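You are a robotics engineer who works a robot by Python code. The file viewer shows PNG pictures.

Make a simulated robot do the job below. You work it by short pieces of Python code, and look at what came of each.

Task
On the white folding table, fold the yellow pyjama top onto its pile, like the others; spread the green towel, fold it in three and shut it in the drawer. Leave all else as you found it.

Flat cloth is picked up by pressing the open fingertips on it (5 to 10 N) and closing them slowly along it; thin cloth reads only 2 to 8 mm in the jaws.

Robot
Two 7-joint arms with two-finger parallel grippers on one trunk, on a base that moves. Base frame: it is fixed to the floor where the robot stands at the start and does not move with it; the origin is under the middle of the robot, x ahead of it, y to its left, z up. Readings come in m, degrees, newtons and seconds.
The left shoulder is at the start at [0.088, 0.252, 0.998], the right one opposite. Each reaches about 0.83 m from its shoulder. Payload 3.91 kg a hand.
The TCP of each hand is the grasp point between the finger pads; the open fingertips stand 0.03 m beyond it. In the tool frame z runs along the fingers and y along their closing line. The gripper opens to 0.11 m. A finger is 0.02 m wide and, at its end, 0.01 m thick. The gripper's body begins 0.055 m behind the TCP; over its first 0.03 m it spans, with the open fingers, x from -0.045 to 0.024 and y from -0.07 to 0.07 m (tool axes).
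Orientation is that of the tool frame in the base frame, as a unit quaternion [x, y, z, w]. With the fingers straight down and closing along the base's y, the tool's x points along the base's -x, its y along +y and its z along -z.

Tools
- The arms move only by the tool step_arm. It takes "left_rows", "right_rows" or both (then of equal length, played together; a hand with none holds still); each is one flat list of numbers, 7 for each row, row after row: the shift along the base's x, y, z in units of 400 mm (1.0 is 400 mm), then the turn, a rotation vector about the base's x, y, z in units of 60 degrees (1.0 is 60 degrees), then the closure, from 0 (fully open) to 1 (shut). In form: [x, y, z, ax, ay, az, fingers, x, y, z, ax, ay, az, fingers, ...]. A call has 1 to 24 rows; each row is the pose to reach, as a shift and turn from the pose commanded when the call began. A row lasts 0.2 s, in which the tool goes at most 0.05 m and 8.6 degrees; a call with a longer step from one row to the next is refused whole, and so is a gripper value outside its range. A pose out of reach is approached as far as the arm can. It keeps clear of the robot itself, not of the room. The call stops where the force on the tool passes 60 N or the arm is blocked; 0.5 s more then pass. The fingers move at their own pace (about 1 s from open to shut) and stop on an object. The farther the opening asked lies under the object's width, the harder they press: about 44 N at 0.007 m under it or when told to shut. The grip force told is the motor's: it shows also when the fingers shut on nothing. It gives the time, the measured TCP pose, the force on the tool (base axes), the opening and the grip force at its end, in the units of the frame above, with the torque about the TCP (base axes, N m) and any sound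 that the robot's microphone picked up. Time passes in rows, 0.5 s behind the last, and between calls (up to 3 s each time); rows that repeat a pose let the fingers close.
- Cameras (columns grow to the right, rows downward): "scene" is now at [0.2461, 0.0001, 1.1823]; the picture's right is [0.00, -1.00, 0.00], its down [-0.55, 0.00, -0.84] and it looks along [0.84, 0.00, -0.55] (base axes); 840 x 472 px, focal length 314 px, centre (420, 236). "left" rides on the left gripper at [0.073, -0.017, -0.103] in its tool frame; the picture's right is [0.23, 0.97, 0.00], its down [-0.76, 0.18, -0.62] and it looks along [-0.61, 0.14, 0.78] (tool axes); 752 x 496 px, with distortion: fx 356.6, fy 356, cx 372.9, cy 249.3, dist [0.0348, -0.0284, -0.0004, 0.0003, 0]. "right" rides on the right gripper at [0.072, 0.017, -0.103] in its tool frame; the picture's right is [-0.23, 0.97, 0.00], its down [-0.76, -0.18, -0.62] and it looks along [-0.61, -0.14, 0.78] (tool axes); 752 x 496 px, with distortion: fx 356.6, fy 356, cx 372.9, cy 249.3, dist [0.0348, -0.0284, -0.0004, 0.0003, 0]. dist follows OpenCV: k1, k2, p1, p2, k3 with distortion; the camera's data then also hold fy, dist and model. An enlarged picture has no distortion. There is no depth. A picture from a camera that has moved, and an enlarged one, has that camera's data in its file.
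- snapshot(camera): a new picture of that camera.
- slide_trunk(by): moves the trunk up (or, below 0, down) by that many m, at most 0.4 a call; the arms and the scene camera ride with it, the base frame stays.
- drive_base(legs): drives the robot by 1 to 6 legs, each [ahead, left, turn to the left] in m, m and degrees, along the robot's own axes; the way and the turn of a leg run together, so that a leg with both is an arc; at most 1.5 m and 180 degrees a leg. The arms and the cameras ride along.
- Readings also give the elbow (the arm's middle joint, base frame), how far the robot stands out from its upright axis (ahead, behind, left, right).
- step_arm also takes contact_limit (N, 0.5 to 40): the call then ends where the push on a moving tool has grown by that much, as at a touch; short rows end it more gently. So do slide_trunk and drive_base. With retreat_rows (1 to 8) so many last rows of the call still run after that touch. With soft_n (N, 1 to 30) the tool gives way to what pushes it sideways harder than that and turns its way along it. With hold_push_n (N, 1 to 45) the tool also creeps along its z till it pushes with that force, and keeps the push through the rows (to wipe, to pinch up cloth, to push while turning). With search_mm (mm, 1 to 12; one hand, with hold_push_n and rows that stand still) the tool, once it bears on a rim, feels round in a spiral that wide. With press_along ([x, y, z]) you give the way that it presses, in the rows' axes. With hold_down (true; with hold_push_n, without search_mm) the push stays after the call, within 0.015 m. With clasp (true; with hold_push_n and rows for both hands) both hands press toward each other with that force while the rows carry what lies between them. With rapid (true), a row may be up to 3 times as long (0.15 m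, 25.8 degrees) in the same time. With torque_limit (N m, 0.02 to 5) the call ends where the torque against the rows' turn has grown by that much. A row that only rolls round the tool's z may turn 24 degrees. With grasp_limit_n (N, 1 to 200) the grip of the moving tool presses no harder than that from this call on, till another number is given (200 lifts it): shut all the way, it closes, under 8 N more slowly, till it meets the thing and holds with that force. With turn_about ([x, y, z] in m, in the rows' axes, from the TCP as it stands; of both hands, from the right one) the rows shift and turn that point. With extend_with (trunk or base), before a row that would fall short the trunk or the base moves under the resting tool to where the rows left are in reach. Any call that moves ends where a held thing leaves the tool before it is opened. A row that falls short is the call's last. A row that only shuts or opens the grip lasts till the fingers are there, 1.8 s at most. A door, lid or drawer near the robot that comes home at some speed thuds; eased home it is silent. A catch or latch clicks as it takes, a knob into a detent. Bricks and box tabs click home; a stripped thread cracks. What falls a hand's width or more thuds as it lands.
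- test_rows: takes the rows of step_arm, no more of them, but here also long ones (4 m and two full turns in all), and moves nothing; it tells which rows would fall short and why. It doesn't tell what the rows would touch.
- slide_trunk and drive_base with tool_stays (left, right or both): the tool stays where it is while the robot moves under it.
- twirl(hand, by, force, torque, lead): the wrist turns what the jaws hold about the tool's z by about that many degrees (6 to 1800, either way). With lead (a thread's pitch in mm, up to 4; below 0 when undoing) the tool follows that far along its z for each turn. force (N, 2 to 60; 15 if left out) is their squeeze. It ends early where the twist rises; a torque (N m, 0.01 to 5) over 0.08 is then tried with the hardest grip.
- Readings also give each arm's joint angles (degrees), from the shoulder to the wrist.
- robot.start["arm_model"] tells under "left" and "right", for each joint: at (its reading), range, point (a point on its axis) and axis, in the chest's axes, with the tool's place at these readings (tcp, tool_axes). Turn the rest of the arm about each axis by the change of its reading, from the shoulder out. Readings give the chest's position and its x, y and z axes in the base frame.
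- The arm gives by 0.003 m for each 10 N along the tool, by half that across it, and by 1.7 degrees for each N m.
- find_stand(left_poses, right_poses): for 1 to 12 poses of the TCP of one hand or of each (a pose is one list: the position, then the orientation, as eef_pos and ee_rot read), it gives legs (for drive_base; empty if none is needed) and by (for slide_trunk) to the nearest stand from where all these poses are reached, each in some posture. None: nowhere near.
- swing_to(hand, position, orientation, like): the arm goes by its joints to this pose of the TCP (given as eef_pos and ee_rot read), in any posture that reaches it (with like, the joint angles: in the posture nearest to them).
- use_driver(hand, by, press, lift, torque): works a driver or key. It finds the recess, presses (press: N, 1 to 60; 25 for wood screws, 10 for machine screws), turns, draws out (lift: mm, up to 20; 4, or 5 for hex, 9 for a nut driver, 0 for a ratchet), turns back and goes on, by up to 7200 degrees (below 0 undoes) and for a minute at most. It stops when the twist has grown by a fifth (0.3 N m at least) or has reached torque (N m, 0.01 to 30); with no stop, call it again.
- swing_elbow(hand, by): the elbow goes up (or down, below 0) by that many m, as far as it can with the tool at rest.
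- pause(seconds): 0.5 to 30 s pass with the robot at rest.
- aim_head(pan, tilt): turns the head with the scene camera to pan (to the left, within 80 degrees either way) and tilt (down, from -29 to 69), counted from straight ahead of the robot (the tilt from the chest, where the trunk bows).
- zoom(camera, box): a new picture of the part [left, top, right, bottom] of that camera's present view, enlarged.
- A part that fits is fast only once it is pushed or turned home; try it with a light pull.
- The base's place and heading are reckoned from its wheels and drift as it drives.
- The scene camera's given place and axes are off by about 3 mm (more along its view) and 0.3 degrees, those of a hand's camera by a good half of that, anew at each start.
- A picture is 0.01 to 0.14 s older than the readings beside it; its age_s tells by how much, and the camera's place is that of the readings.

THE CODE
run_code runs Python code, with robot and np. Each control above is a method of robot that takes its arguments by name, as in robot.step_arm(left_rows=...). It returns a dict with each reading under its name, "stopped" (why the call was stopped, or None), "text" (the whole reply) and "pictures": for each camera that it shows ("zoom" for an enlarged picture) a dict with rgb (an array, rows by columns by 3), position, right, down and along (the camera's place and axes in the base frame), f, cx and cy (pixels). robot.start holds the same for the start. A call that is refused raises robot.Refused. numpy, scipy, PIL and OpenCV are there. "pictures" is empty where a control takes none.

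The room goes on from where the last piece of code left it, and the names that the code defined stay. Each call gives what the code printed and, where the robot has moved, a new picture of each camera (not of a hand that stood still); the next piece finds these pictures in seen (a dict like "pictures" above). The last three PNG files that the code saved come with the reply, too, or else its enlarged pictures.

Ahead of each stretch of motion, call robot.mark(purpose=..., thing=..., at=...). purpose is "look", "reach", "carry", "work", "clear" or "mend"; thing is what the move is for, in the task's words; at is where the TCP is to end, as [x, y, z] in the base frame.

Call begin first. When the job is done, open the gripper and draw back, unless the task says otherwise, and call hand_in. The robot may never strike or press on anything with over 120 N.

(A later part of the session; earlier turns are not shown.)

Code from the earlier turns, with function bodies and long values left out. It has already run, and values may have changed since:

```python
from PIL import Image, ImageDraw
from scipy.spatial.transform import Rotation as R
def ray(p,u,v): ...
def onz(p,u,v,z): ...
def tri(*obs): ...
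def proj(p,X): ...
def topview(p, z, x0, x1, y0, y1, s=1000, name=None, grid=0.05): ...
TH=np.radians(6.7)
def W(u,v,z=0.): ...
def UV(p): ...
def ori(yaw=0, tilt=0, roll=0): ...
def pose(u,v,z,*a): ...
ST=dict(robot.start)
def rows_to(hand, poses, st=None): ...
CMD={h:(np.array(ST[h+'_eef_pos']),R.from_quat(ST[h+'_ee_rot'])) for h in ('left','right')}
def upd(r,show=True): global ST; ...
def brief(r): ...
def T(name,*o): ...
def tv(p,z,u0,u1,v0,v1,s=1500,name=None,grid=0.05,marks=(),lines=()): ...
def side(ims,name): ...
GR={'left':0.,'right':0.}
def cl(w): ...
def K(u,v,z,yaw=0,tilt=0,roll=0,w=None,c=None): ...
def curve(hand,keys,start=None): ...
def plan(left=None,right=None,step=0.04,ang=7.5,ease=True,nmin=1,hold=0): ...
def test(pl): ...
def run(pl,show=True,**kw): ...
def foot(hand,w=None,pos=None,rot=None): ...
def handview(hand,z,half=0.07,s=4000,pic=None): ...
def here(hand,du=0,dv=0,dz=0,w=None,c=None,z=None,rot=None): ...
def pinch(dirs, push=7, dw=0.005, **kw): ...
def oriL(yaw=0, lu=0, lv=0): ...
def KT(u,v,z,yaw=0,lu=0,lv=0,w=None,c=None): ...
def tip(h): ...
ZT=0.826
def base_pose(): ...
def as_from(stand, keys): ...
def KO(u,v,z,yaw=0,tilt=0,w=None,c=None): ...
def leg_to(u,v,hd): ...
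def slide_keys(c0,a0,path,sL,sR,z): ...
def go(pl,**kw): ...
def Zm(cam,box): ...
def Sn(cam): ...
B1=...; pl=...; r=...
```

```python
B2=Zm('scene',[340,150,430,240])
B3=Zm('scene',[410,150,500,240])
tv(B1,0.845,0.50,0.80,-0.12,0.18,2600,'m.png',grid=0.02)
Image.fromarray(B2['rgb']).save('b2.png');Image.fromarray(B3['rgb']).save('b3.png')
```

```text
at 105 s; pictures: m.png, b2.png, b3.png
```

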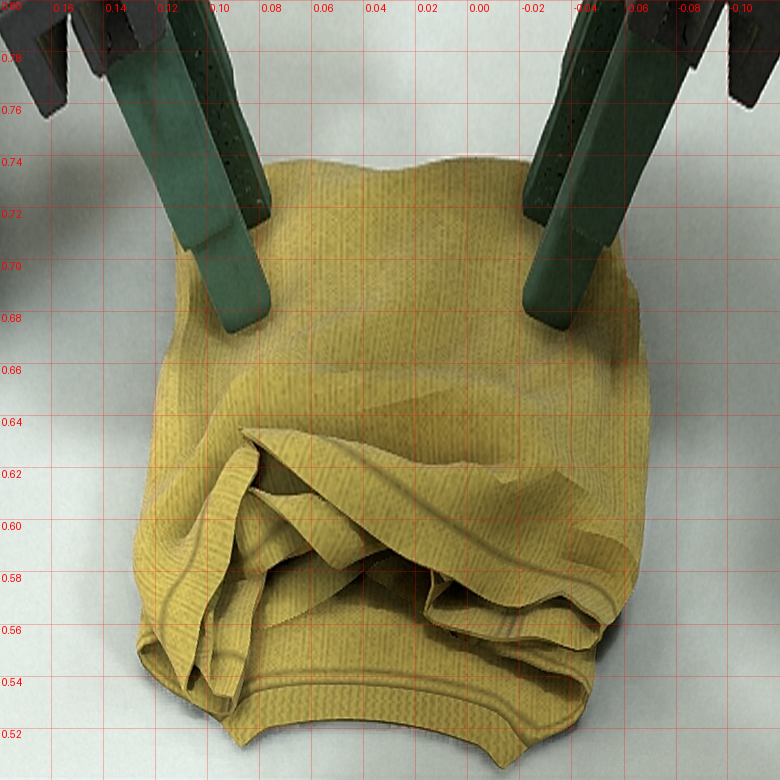

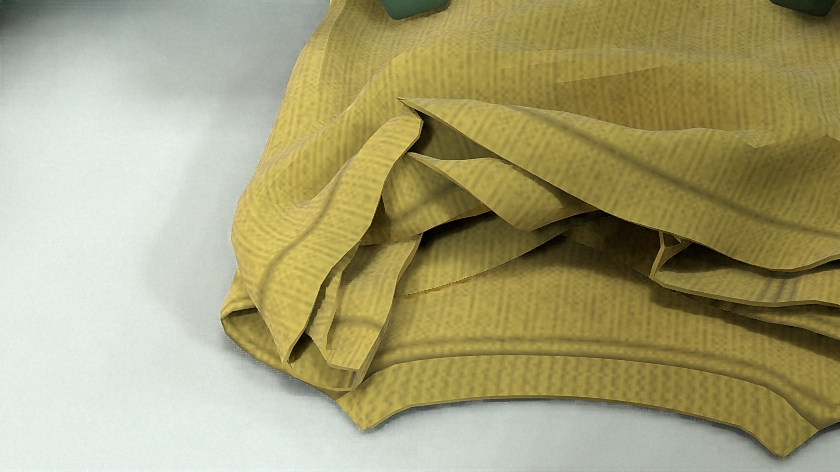

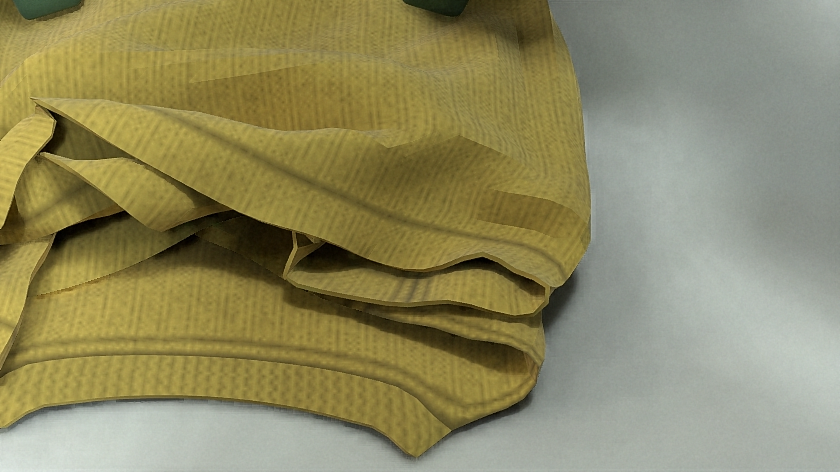

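```python
robot.mark(purpose='mend',thing='yellow pyjama top',at=list(W(0.545,0.075,0.872)))
pl=plan(left=[KT(0.70,0.080,0.858,-90,0,-20),KT(0.668,0.070,0.853,-90,0,-20),KT(0.61,0.068,0.848,-90,0,-20),KT(0.565,0.070,0.843,-90,0,-20),KT(0.535,0.072,0.843,-90,0,-20),KT(0.525,0.09,0.895,-85,0,-22)],step=0.016)
r=go(pl)
B1=Zm('scene',[310,100,530,270])
tv(B1,0.845,0.50,0.80,-0.12,0.18,2600,'m.png',grid=0.02)
Image.fromarray(B1['rgb']).save('b1.png')
```

```text
t 109.2 stopped: None base [0.0263, 0.0344, 6.9]
  left uv [0.5257 0.1017 0.9208] F [0.2, -1.4, -0.1] w 0.0278 g 0.1 q [133.1, 35.6, -82.3, 106.6, 105.6, -78.8, -12.3]
  right uv [ 0.7056 -0.0439  0.8695] F [-0.6, -0.1, 2.6] w 0.0278 g 0.2 q [130.0, 14.4, -89.0, 53.1, -72.6, 81.6, -51.8]
  extra {"left joints allow a turn about the tool's z of": [160.0, -200.0]}
at 109 s; pictures: scene, left, m.png, b1.png
```

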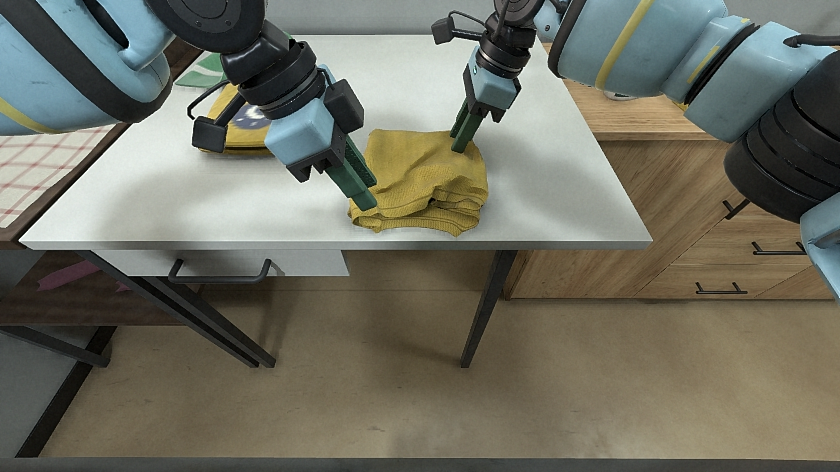

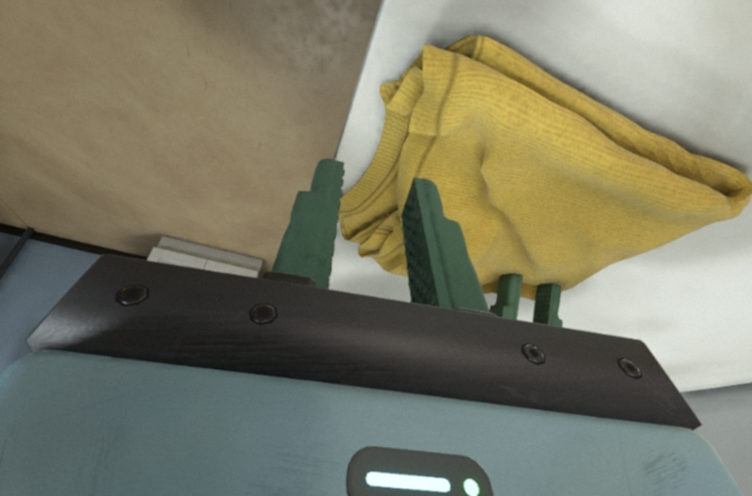

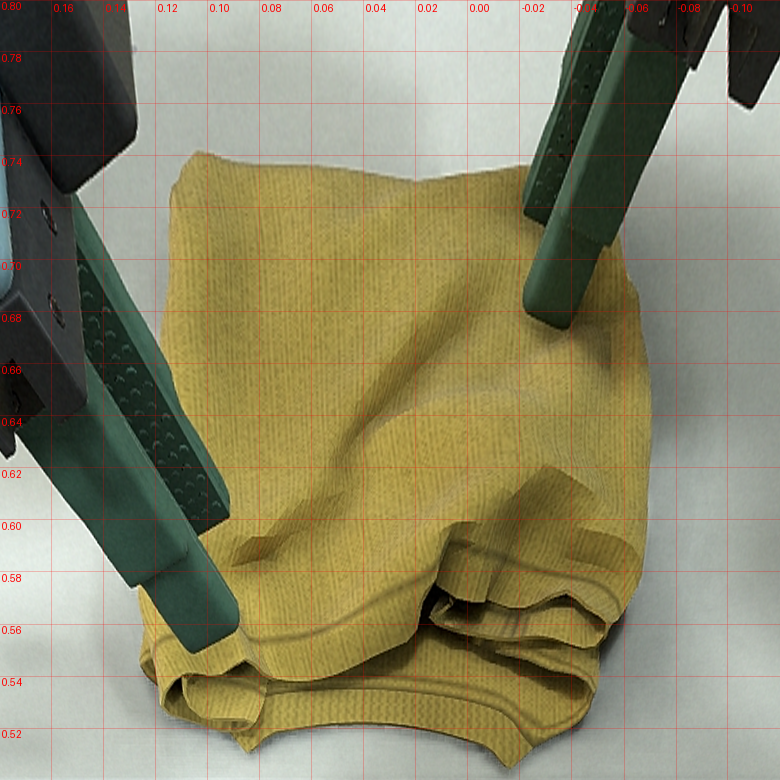

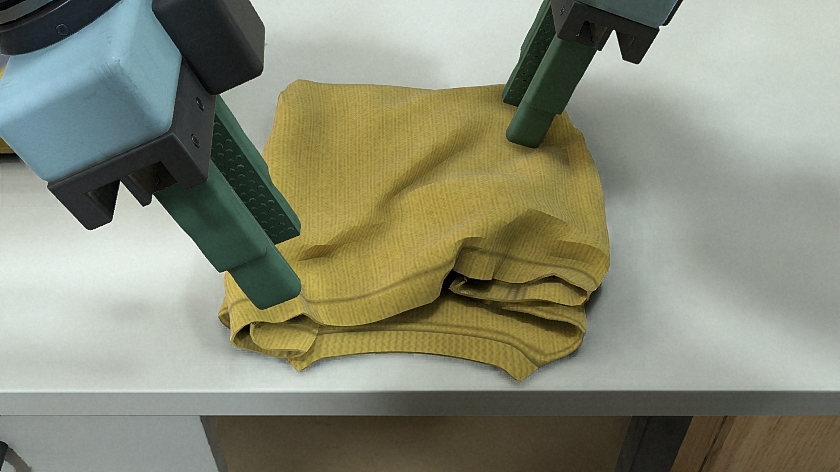

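```python
robot.mark(purpose='mend',thing='yellow pyjama top',at=list(W(0.655,0.10,0.867)))
pl=plan(left=[KT(0.62,0.092,0.885,-88,0,-21),KT(0.655,0.088,0.855,-90,0,-20),KT(0.655,0.088,0.841,-90,0,-20)],step=0.03,hold=1)
r=go(pl)
robot.mark(purpose='mend',thing='yellow pyjama top',at=list(W(0.55,-0.035,0.872)))
pl=plan(right=[KT(0.70,-0.028,0.858,-90,0,20),KT(0.668,-0.018,0.853,-90,0,20),KT(0.61,-0.016,0.848,-90,0,20),KT(0.57,-0.020,0.844,-90,0,20),KT(0.54,-0.024,0.843,-90,0,20),KT(0.535,-0.035,0.885,-90,0,20),KT(0.62,-0.035,0.885,-90,0,20)],step=0.018)
r=go(pl)
B1=Zm('scene',[310,100,530,270])
tv(B1,0.845,0.48,0.78,-0.12,0.18,2600,'m.png',grid=0.02)
Image.fromarray(B1['rgb']).save('b1.png')
```

```text
t 111.0 stopped: None base [0.0263, 0.0344, 6.9]
  left uv [0.6551 0.0987 0.8691] F [0.1, -1.0, 1.9] w 0.0276 g 0.0 q [128.5, 22.5, -85.5, 72.8, 103.7, -80.3, -40.0]
  right uv [ 0.7055 -0.0438  0.8698] F [-0.2, -0.3, 2.3] w 0.0278 g 0.0 q [130.3, 14.5, -88.9, 53.2, -72.5, 81.7, -51.7]
  extra {"left joints allow a turn about the tool's z of": [130.0, -230.0]}
t 115.7 stopped: None base [0.0263, 0.0344, 6.9]
  left uv [0.655  0.0987 0.8693] F [0.2, -1.1, 1.4] w 0.0276 g 0.0 q [128.5, 22.6, -85.5, 72.9, 103.7, -80.3, -40.0]
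  right uv [ 0.6199 -0.0451  0.9127] F [-0.1, 0.1, 0.6] w 0.0278 g 0.1 q [135.2, 26.6, -88.1, 82.0, -71.3, 80.9, -34.7]
  extra {"right joints allow a turn about the tool's z of": [230.0, -140.0]}
at 116 s; pictures: scene, right, left, m.png, b1.png
```

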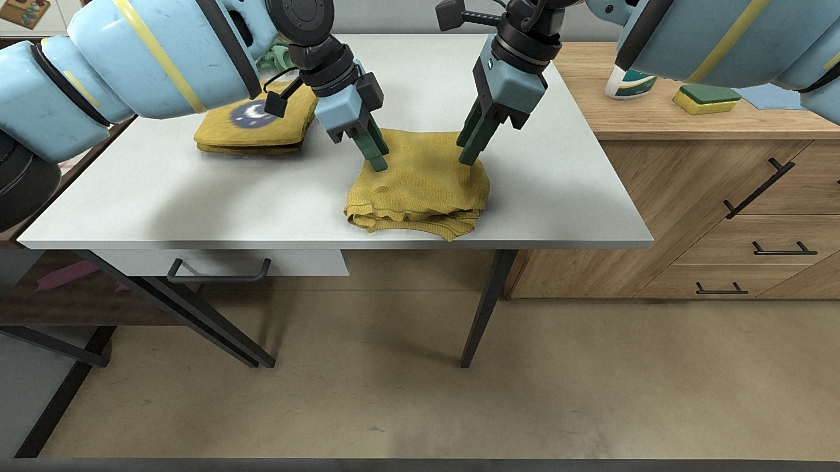

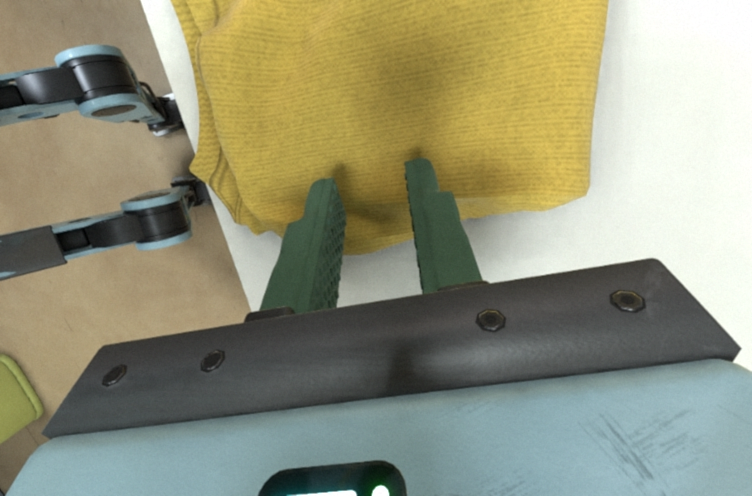

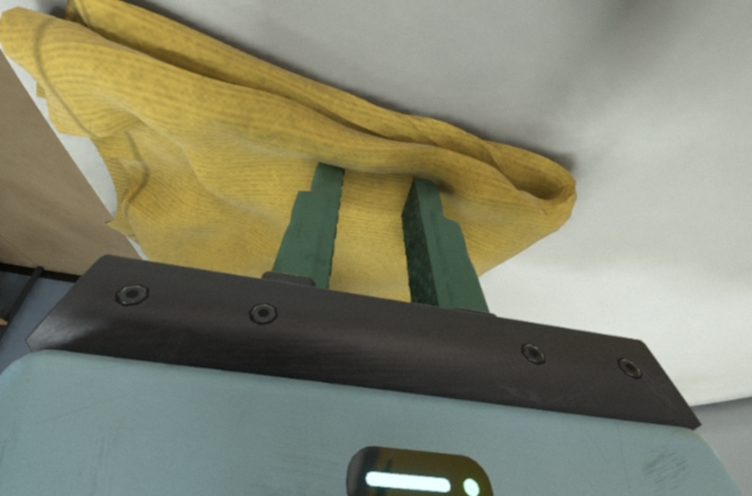

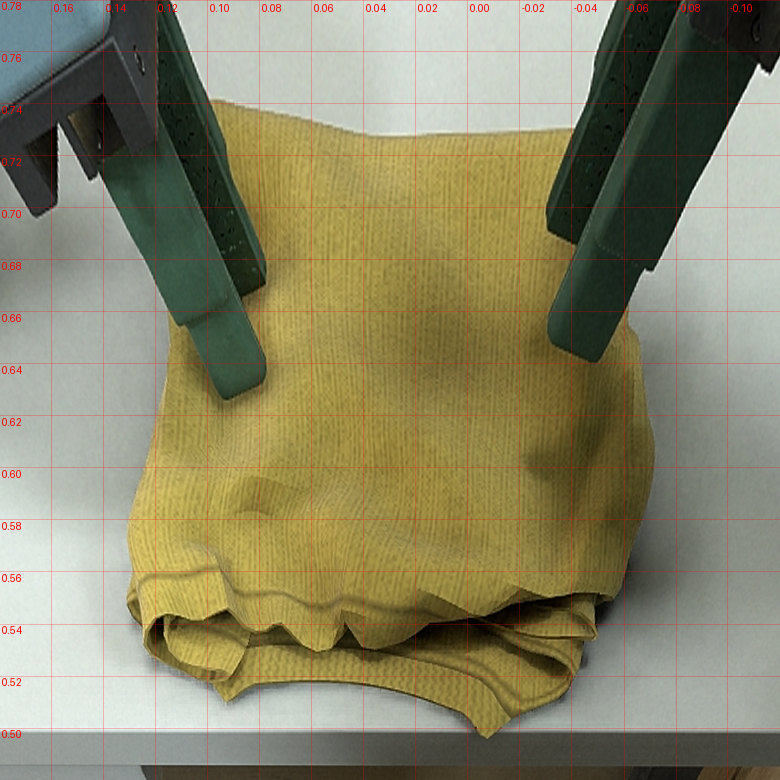

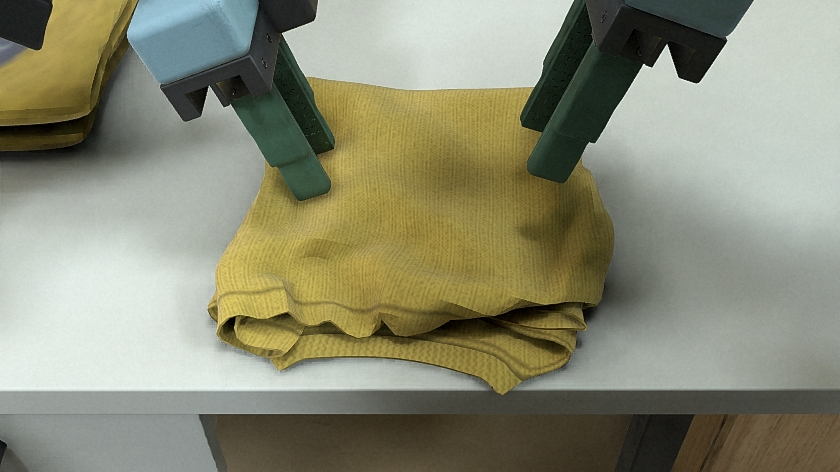

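```python
robot.mark(purpose='work',thing='yellow pyjama top',at=list(W(0.61,0.10,0.866)))
pl={'left':[here('left',dz=-0.001),here('left',dz=-0.002),here('left',dz=-0.003),here('left',dz=-0.003)],
    'right':[KT(0.632,-0.031,0.866,-90,0,20,w=0.028),KT(0.638,-0.028,0.848,-90,0,20,w=0.028),KT(0.638,-0.028,0.839,-90,0,20,w=0.028),KT(0.638,-0.028,0.839,-90,0,20,w=0.028)]}
r=go(pl)
if r and all(1.5<r[h+'_wrist_force'][2]<12 for h in('left','right')):
    pl=plan(left=[here('left',-0.047,-0.003)],right=[here('right',-0.040,-0.003)],step=0.012)
    r=go(pl,hold_push_n=4,press_along=[0,0,-1])
    B1=Zm('scene',[310,130,530,300])
```

```text
t 116.7 stopped: None base [0.0263, 0.0344, 6.9]
  left uv [0.6548 0.0986 0.8679] F [0.4, -1.0, 3.0] w 0.0276 g 0.1 q [128.3, 22.6, -85.5, 73.0, 103.5, -80.2, -39.9]
  right uv [ 0.6385 -0.0377  0.8681] F [0.1, 0.1, 3.7] w 0.0278 g 0.3 q [130.7, 24.5, -89.3, 78.2, -74.1, 77.0, -37.1]
  extra {"left joints allow a turn about the tool's z of": [130.0, -240.0], "right joints allow a turn about the tool's z of": [240.0, -130.0]}
t 118.5 stopped: None base [0.0263, 0.0344, 6.9]
  left uv [0.6083 0.0953 0.8665] F [1.3, -0.9, 3.9] w 0.0276 g 0.2 q [127.9, 27.8, -85.0, 87.2, 101.6, -78.4, -30.8]
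  right uv [ 0.5989 -0.0414  0.8672] F [0.7, 0.0, 3.6] w 0.0278 g 0.3 q [131.0, 29.4, -89.3, 90.0, -75.7, 75.3, -30.1]
  extra {"left joints allow a turn about the tool's z of": [140.0, -230.0], "right joints allow a turn about the tool's z of": [230.0, -140.0]}
at 119 s; pictures: scene, right, left, 189_zoom.png
```

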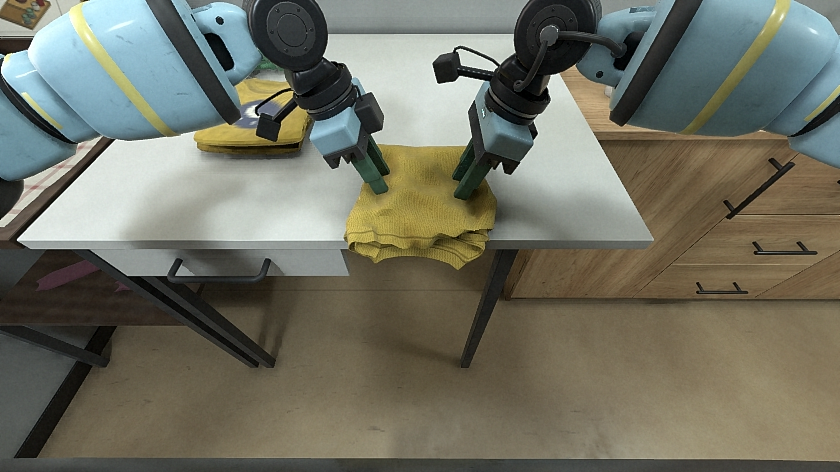

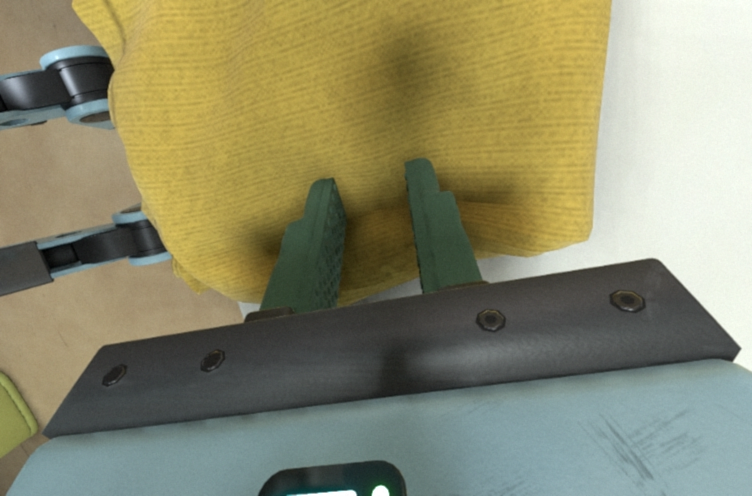

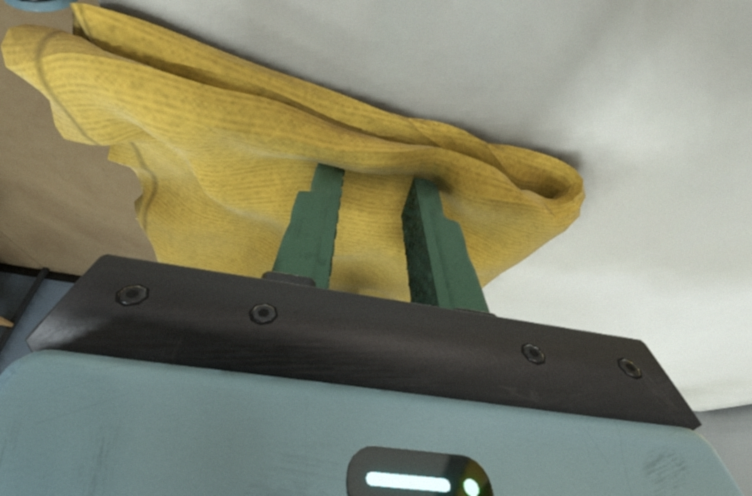

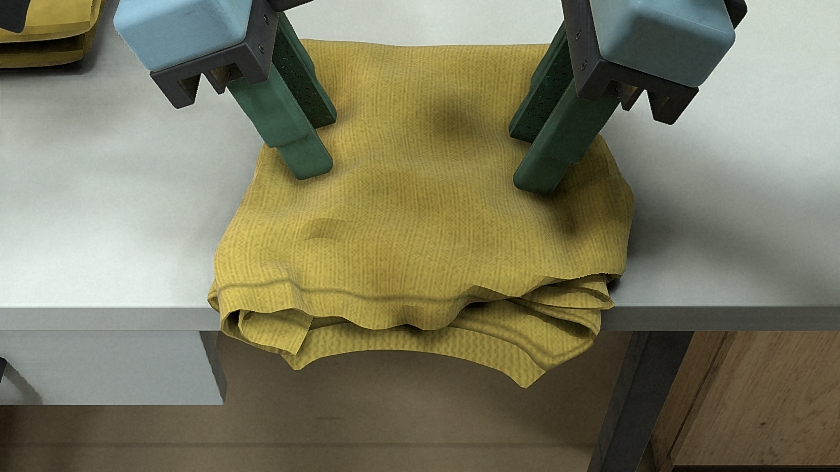

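```python
def oriP(lu,lv=0,yaw=-90):
    return R.from_euler('z',TH)*R.from_euler('y',-lu,degrees=True)*R.from_euler('x',lv,degrees=True)*R.from_euler('z',yaw,degrees=True)*R.from_quat([0,1,0,0])
def KP(u,v,z,lu,lv=0,yaw=-90,w=None,c=None):
    r=oriP(lu,lv,yaw)
    return (W(u,v,z)-r.apply([0,0,0.03]),r,c if c is not None else (None if w is None else cl(w)))
stand=(-0.09,0.035,0)
L=[KP(0.445,0.105,0.90,45,-20,w=0.06),KP(0.435,0.117,0.842,80,-20,w=0.085),KP(0.505,0.095,0.833,80,-20),KP(0.50,0.095,1.0,55,-20),KP(0.49,0.095,1.11,30,-20)]
Rk=[KP(0.445,-0.03,0.90,45,20,w=0.06),KP(0.435,-0.042,0.842,80,20,w=0.085),KP(0.505,-0.02,0.833,80,20),KP(0.50,-0.02,1.0,55,20),KP(0.49,-0.02,1.11,30,20)]
print(test(plan(left=as_from(stand,L),right=as_from(stand,Rk))))
```

```text
(25, 'right hand would fall short: row 11, 12, 13, 14, 15, 16 (row 11: joint 5 at its end (1 is at the shoulder); short by 0.007 m and 2.0 degrees; another posture of the arm reaches the last pose; with extend_with the robot looks for a place from which the rows are in reach)')
at 119 s; pictures: scene
```

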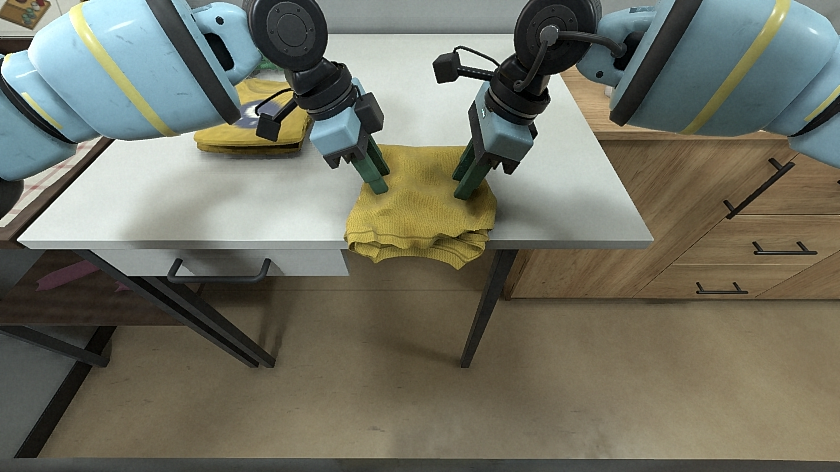

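```python
for lu,lv,bu in ((70,20,-0.09),(70,28,-0.09),(65,25,-0.09),(75,30,-0.09),(70,25,-0.06),(60,22,-0.09)):
    stand=(bu,0.035,0)
    L=[KP(0.445,0.105,0.90,40,-lv,w=0.06),KP(0.44,0.117,0.85,lu,-lv,w=0.085),KP(0.505,0.095,0.833,lu,-lv),KP(0.50,0.095,1.0,50,-lv),KP(0.49,0.095,1.11,30,-20)]
    Rk=[KP(0.445,-0.03,0.90,40,lv,w=0.06),KP(0.44,-0.042,0.85,lu,lv,w=0.085),KP(0.505,-0.02,0.833,lu,lv),KP(0.50,-0.02,1.0,50,lv),KP(0.49,-0.02,1.11,30,20)]
    print(lu,lv,bu,test(plan(left=as_from(stand,L),right=as_from(stand,Rk))))
```

```text
70 20 -0.09 (22, 'right hand would fall short: row 11, 12, 13, 14 (row 11: joint 5 at its end (1 is at the shoulder); short by 0.013 m and 6.0 degrees; another posture of the arm reaches the last pose; with extend_with the robot looks for a place from which the rows are in reach)')
70 28 -0.09 (22, 'right hand would fall short: row 11, 12, 13 (row 11: joint 5 at its end (1 is at the shoulder); short by 0.011 m and 5.0 degrees; another posture of the arm reaches the last pose; with extend_with the robot looks for a place from which the rows are in reach)')
65 25 -0.09 (21, 'right hand would fall short: row 11, 12 (row 11: joint 5 at its end (1 is at the shoulder); short by 0.02 m and 2.0 degrees; another posture of the arm reaches the last pose; with extend_with the robot looks for a place from which the rows are in reach)')
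75 30 -0.09 (23, 'every row is in reach')
70 25 -0.06 (22, 'left hand would fall short: row 10, 11 (row 10: joint 4 at its end (1 is at the shoulder); short by 0.013 m and 5.0 degrees; another posture of the arm reaches the last pose; with extend_with the robot looks for a place from which the rows are in reach)\nright hand would fall short: row 10, 11, 12, 13, 14 (row 10: joint 4 at its end (1 is at the shoulder); short by 0.005 m and 2.0 degrees; another posture of the arm reaches the last pose; with extend_with the robot looks for a place from which the rows are in reach)')
60 22 -0.09 (21, 'every row is in reach')
at 119 s; pictures: scene
```

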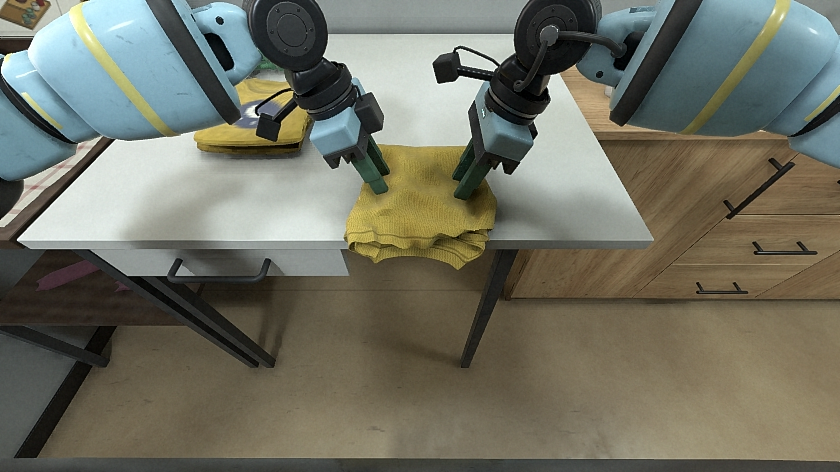

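```python
robot.mark(purpose='work',thing='yellow pyjama top',at=list(W(0.598,0.095,0.866)))
r=go(plan(left=[here('left',-0.007)],right=[here('right',-0.012)],step=0.006,ease=False),show=False)
robot.mark(purpose='reach',thing='yellow pyjama top',at=list(W(0.41,0.13,0.855)))
r=go(plan(left=[KP(0.60,0.087,0.872,3,-21),KP(0.575,0.105,0.90,35,-27,w=0.06)],right=[KP(0.586,-0.032,0.872,3,21),KP(0.575,-0.035,0.90,35,27,w=0.06)],step=0.03),show=False)
r=upd(robot.drive_base(legs=[leg_to(-0.09,0.035,0)]),False);print(UV(base_pose()[0]),ST['robot x, y, heading'])
r=go(plan(left=[KP(0.44,0.125,0.85,75,-30,w=0.085)],right=[KP(0.44,-0.05,0.85,75,30,w=0.085)]))
```

```text
[-0.0886  0.033   0.    ] [-0.0918, 0.0224, 6.4]
t 125.9 stopped: None base [-0.0921, 0.0224, 6.4]
  left uv [0.4142 0.1402 0.8565] F [0.5, -2.3, -0.2] w 0.0861 g 0.0 q [103.2, 54.5, -89.0, 139.1, -6.5, -54.8, -0.1]
  right uv [ 0.4145 -0.0654  0.8571] F [1.2, 0.3, 1.4] w 0.0858 g 0.0 q [44.7, 13.3, -20.6, 138.4, -163.4, 63.2, -77.2]
  extra {"left joints allow a turn about the tool's z of": [220.0, -270.0], "right joints allow a turn about the tool's z of": [60.0, -100.0]}
at 126 s; pictures: scene, right, left
```

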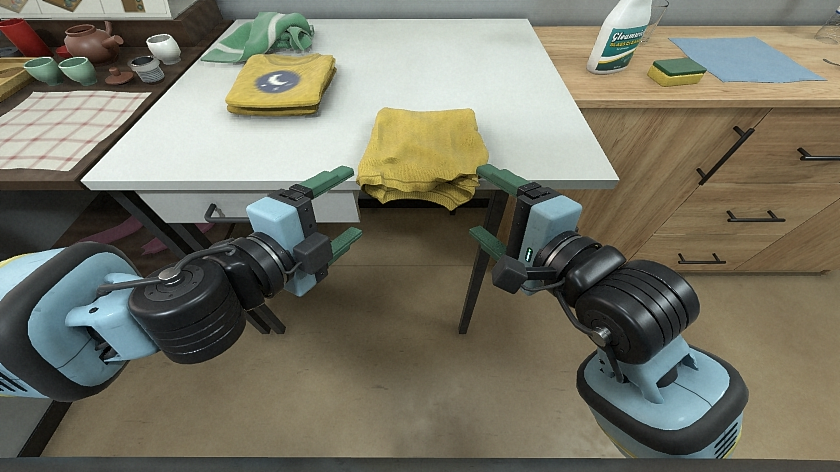

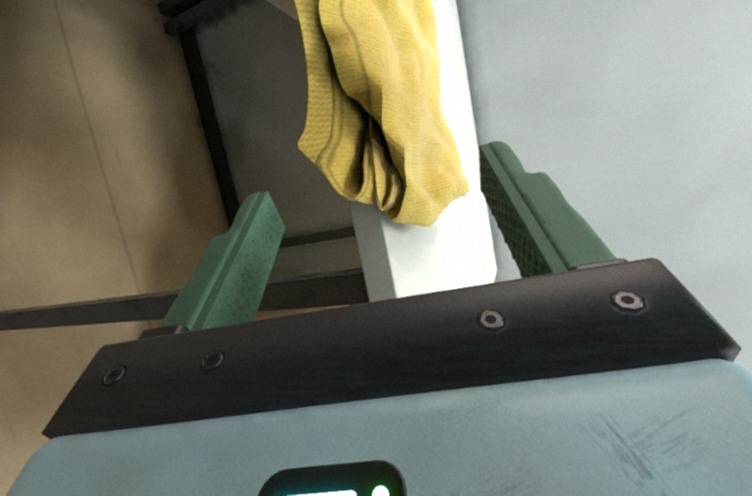

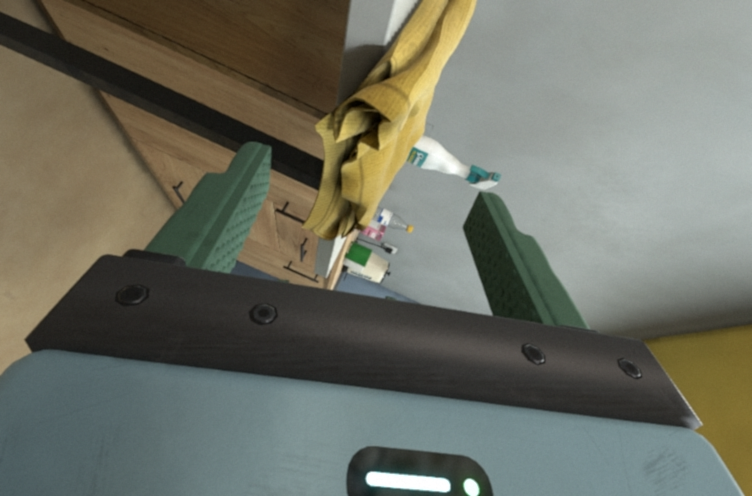

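```python
B1=Zm('scene',[345,95,505,220])
print(ST['right_elbow'],ST['left_elbow'])
S=seen['scene']
T('collar R',(S,451,210),(seen['right'],298,147),(seen['left'],304,227))
T('collar L',(S,383,203),(seen['left'],316,127))
for u_ in(200,340,520,600): print(UV(onz(S,u_,181,0.824)))
print(UV(onz(seen['right'],381,222,0.824)),UV(onz(seen['right'],396,298,0.824)),UV(onz(seen['left'],388,40,0.824)))
```

```text
[0.108, -0.2738, 0.6831] [0.137, 0.558, 0.919]
collar R [ 0.469  -0.0176  0.8037] [0.002, 0.0024, 0.0016]
collar L [0.4838 0.0895 0.8041] [0.0003, 0.0003]
[0.514  0.3764 0.824 ]
[0.5129 0.1571 0.824 ]
[ 0.5116 -0.1249  0.824 ]
[ 0.511  -0.2502  0.824 ]
[ 0.5105 -0.0691  0.824 ] [ 0.5105 -0.1199  0.824 ] [0.5208 0.1279 0.824 ]
at 126 s; pictures: 208_zoom.png
```

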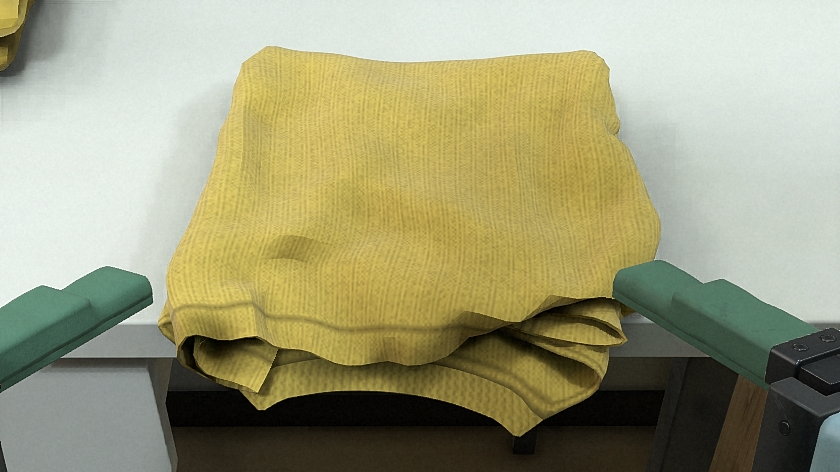

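```python
B2=Zm('right',[270,0,500,240]);B3=Zm('left',[280,40,470,250])
```

```text
at 126 s; pictures: 209_zoom.png, 210_zoom.png
```

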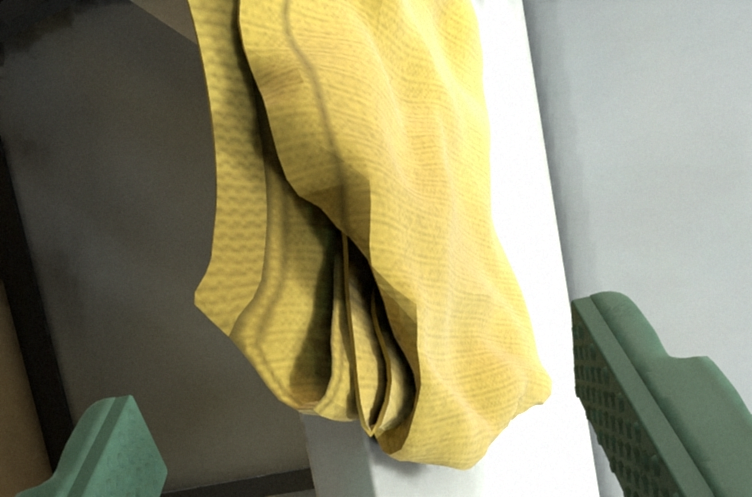

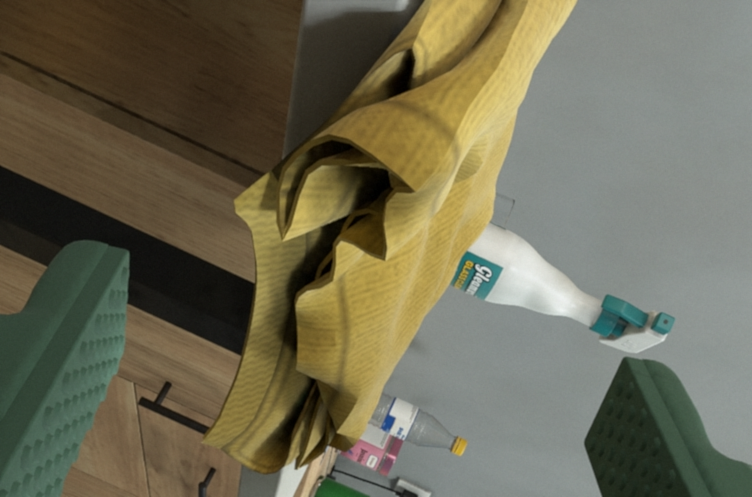

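```python
T('R flap corner',(B1,627,341),(B2,372,436))
T('R hem top',(B1,550,296),(B2,417,302))
T('R hem top2',(B1,465,313),(B2,370,180))
T('R hem low',(B1,465,343),(B2,298,196))
T('R shoulder',(B1,600,390),(B2,300,408))
T('R bulge',(B1,659,240),(B2,550,390))
T('L flap corner',(B1,258,392),(B3,283,239))
T('L hem a',(B1,278,345),(B3,385,259))
T('L hem b',(B1,185,340),(B3,328,134))
T('collar R',(B1,519,436),(B2,194,298),(B3,202,442))
T('collar L',(B1,264,410),(B3,234,201))
for p in((270,47),(420,60),(590,52)):print(UV(onz(B1,*p,0.855)))
```

```text
R flap corner [ 0.494  -0.0602  0.8322] [0.0017, 0.0017]
R hem top [ 0.5007 -0.0276  0.8499] [0.0012, 0.0012]
R hem top2 [0.4982 0.0056 0.8438] [0.0013, 0.0013]
R hem low [0.5012 0.0064 0.8231] [0.001, 0.001]
R shoulder [ 0.4799 -0.0492  0.819 ] [0.0014, 0.0014]
R bulge [ 0.4909 -0.0603  0.8831] [0.0019, 0.0019]
L flap corner [0.4802 0.0895 0.8174] [0.0001, 0.0001]
L hem a [0.4901 0.0818 0.838 ] [0.0035, 0.0035]
L hem b [0.4945 0.1168 0.8247] [0.006, 0.006]
collar R [ 0.4684 -0.0171  0.8032] [0.0012, 0.0013, 0.0007]
collar L [0.4846 0.0888 0.8027] [0.0003, 0.0003]
[0.6734 0.0936 0.855 ]
[0.6616 0.0221 0.855 ]
[ 0.6683 -0.0588  0.855 ]
at 126 s; pictures: none, as the robot has not moved
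```

```python
robot.mark(purpose='reach',thing='yellow pyjama top',at=list(W(0.482,0.106,0.838)))
pl=plan(left=[KP(0.465,0.112,0.834,75,-30),KP(0.507,0.091,0.829,75,-30)],right=[KP(0.46,-0.046,0.833,75,30),KP(0.503,-0.028,0.829,75,30)],step=0.02)
r=go(pl)
```

```text
t 127.6 stopped: None base [-0.0921, 0.0224, 6.4]
  left uv [0.4813 0.1054 0.8362] F [0.4, -2.1, -0.4] w 0.0861 g 0.0 q [104.2, 44.5, -89.3, 123.4, -7.3, -49.0, 1.6]
  right uv [ 0.4774 -0.0423  0.8359] F [0.7, 0.3, 1.8] w 0.0858 g 0.1 q [51.1, 10.4, -22.8, 124.0, -162.9, 55.3, -79.4]
  extra {"left joints allow a turn about the tool's z of": [230.0, -260.0], "right joints allow a turn about the tool's z of": [60.0, -100.0]}
at 128 s; pictures: scene, right, left
```

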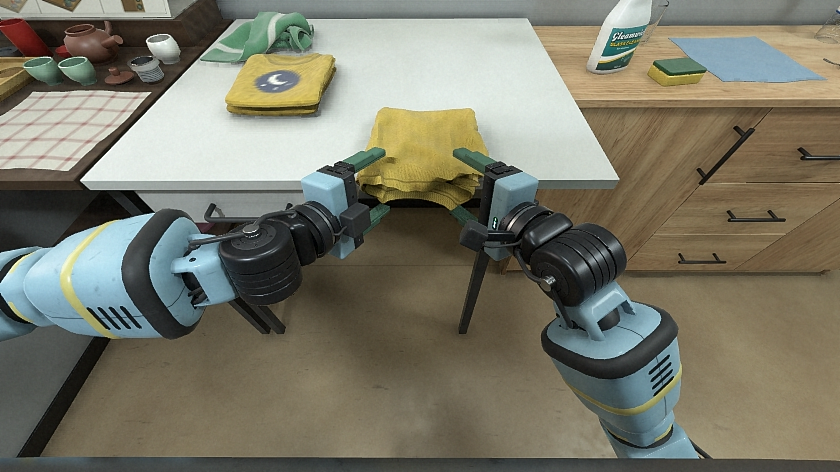

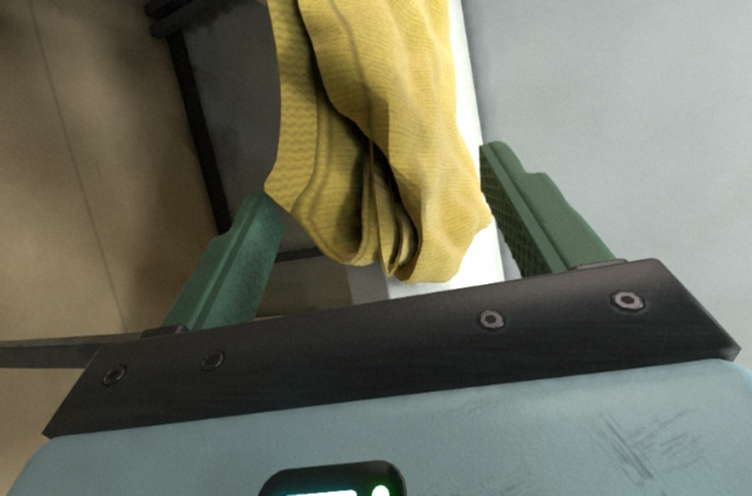

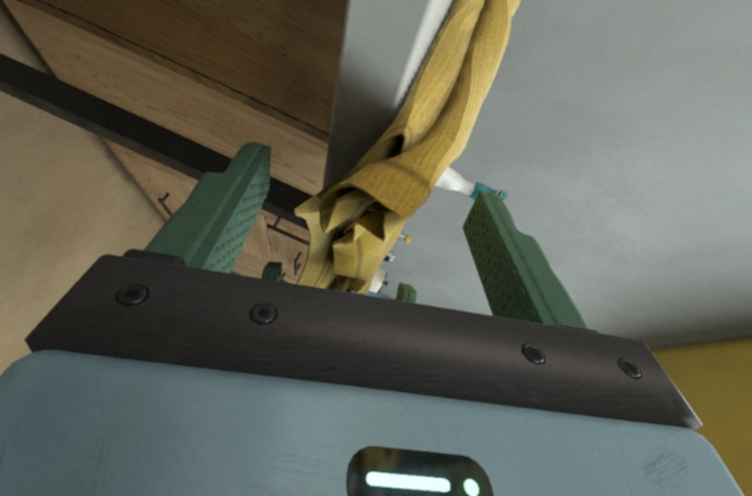

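```python
def rotz_about(hand,deg,pivot,du=0,dv=0,dz=0,c=None):
    p,r=CMD[hand];Q=R.from_euler('z',deg,degrees=True)
    return (pivot+Q.apply(p-pivot)+W(du,dv,dz),Q*r,c)
robot.mark(purpose='work',thing='yellow pyjama top',at=list(W(0.456,0.103,0.84)))
r=run({'left':[here('left',c=1.0)]},grasp_limit_n=20)
if r['left_gripper_width']>0.002:
    pv=W(*tip('left'))
    r=go(plan(left=[rotz_about('left',6,pv,-0.026,0,0.004)],step=0.008,ang=2,ease=False))
    B1=Zm('scene',[345,95,505,220])
```

```text
t 131.9 stopped: None base [-0.0921, 0.0224, 6.4]
  left uv [0.4823 0.1054 0.8382] F [1.8, -2.1, 3.4] w 0.0062 g 23.4 q [104.4, 44.5, -89.2, 123.4, -7.0, -49.0, 1.5]
  right uv [ 0.4771 -0.0426  0.8358] F [0.9, 0.2, 1.7] w 0.0858 g 0.1 q [51.0, 10.4, -22.8, 124.0, -162.9, 55.3, -79.4]
  extra {'left_mean force': [0.46, -2.2, -0.06], 'right_mean force': [0.88, 0.25, 1.71], "left joints allow a turn about the tool's z of": [230.0, -260.0]}
t 133.4 stopped: None base [-0.0921, 0.0224, 6.4]
  left uv [0.455  0.1032 0.8403] F [0.6, -2.1, -0.2] w 0.006 g 22.4 q [102.1, 42.2, -88.7, 129.4, -8.6, -63.2, 1.4]
  right uv [ 0.4773 -0.0426  0.8357] F [0.8, 0.3, 1.9] w 0.0858 g 0.0 q [51.0, 10.4, -22.8, 124.0, -162.9, 55.4, -79.3]
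  extra {"left joints allow a turn about the tool's z of": [230.0, -250.0]}
at 133 s; pictures: scene, left, 217_zoom.png
```

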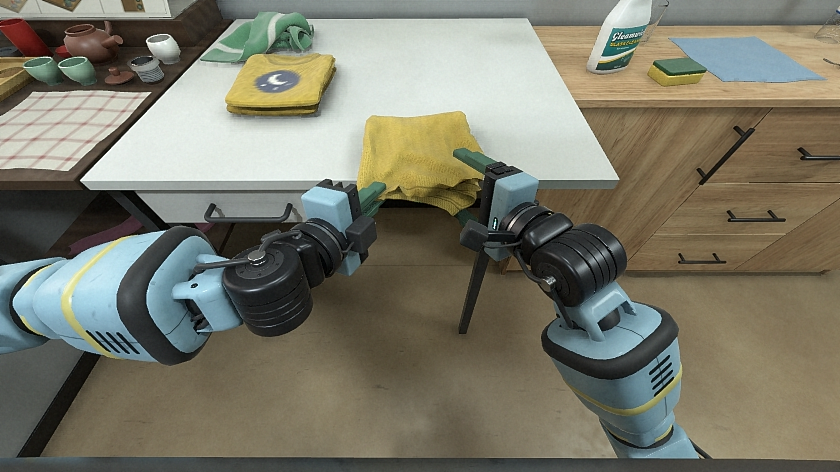

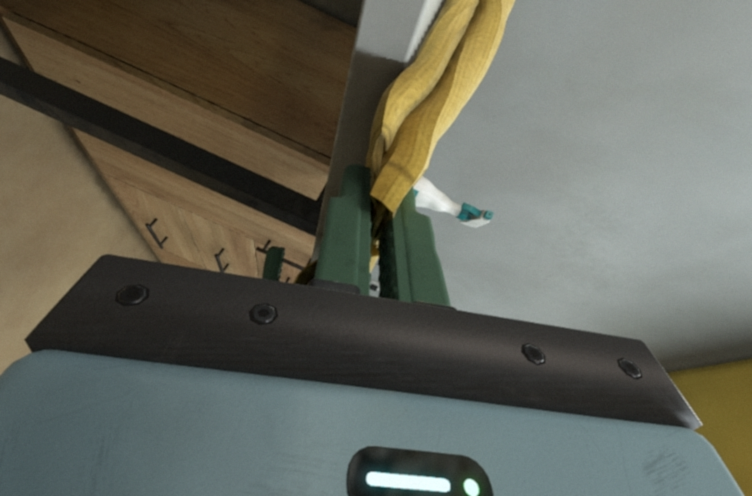

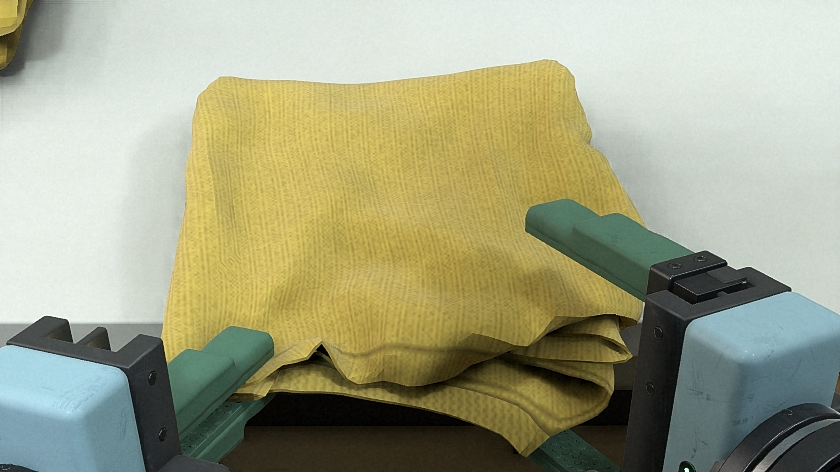

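```python
B2=Zm('right',[200,60,540,320])
for p in((220,77),(370,83),(550,60)):print(UV(onz(B1,*p,0.855)))
```

```text
[0.6466 0.1151 0.855 ]
[0.6413 0.0455 0.855 ]
[ 0.6604 -0.039   0.855 ]
at 133 s; pictures: 219_zoom.png
```

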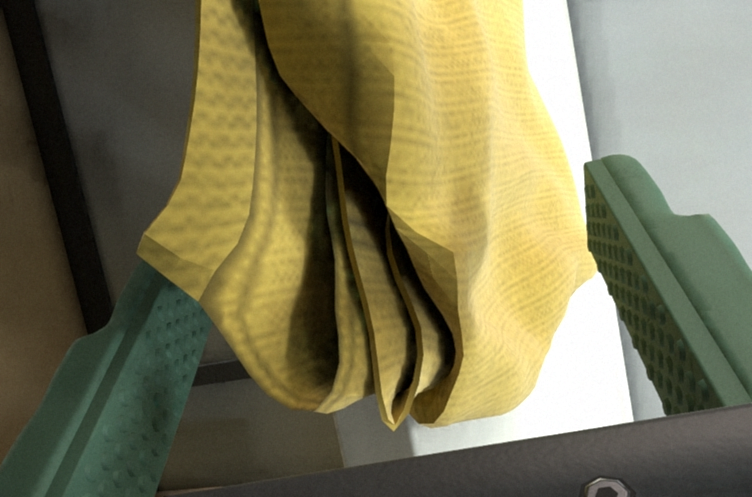

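```python
T('R flap corner',(B1,632,358),(B2,393,430))
T('R hem top',(B1,556,316),(B2,455,250))
T('R hem top2',(B1,472,336),(B2,393,68))
T('collar R',(B1,526,457),(B2,137,248))
T('R hem fold',(B1,628,322),(B2,432,420))
print(tip('right'),tip('left'))
```

```text
R flap corner [ 0.4831 -0.061   0.8317] [0.0019, 0.0019]
R hem top [ 0.4902 -0.0295  0.8482] [0.0015, 0.0015]
R hem top2 [0.4832 0.0036 0.8449] [0.0013, 0.0013]
collar R [ 0.4618 -0.0189  0.7983] [0.0006, 0.0006]
R hem fold [ 0.5017 -0.063   0.8335] [0.0034, 0.0034]
[ 0.5024 -0.0275  0.8291] [0.4816 0.091  0.8337]
at 133 s; pictures: none, as the robot has not moved
```

```python
robot.mark(purpose='work',thing='yellow pyjama top',at=list(W(0.48,-0.04,0.84)))
pl={'left':[here('left',-0.004),here('left',-0.008),here('left',-0.008),here('left',-0.008)],
    'right':[here('right',0.001,0.001,0.002),here('right',0.003,0.002,0.004),here('right',0.003,0.002,0.004),here('right',0.003,0.002,0.004,c=1.0)]}
r=go(pl,grasp_limit_n=20)
B1=Zm('scene',[345,95,505,220])
print(tip('left'),tip('right'))
```

```text
t 138.3 stopped: None base [-0.0921, 0.0224, 6.4]
  left uv [0.4465 0.103  0.8403] F [0.7, -2.0, -0.5] w 0.006 g 22.7 q [101.6, 42.3, -88.7, 130.9, -9.0, -64.6, 1.2]
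  right uv [ 0.4812 -0.0405  0.8391] F [1.2, 0.7, 1.5] w 0.0078 g 12.4 q [52.0, 10.0, -22.9, 123.5, -162.9, 55.9, -79.2]
  extra {'left_mean force': [0.91, -2.06, -0.23], 'right_mean force': [1.04, 0.51, 1.49], "left joints allow a turn about the tool's z of": [230.0, -250.0], "right joints allow a turn about the tool's z of": [50.0, -100.0]}
[0.473  0.0908 0.8336] [ 0.5062 -0.0254  0.8325]
at 138 s; pictures: scene, right, left, 222_zoom.png
```

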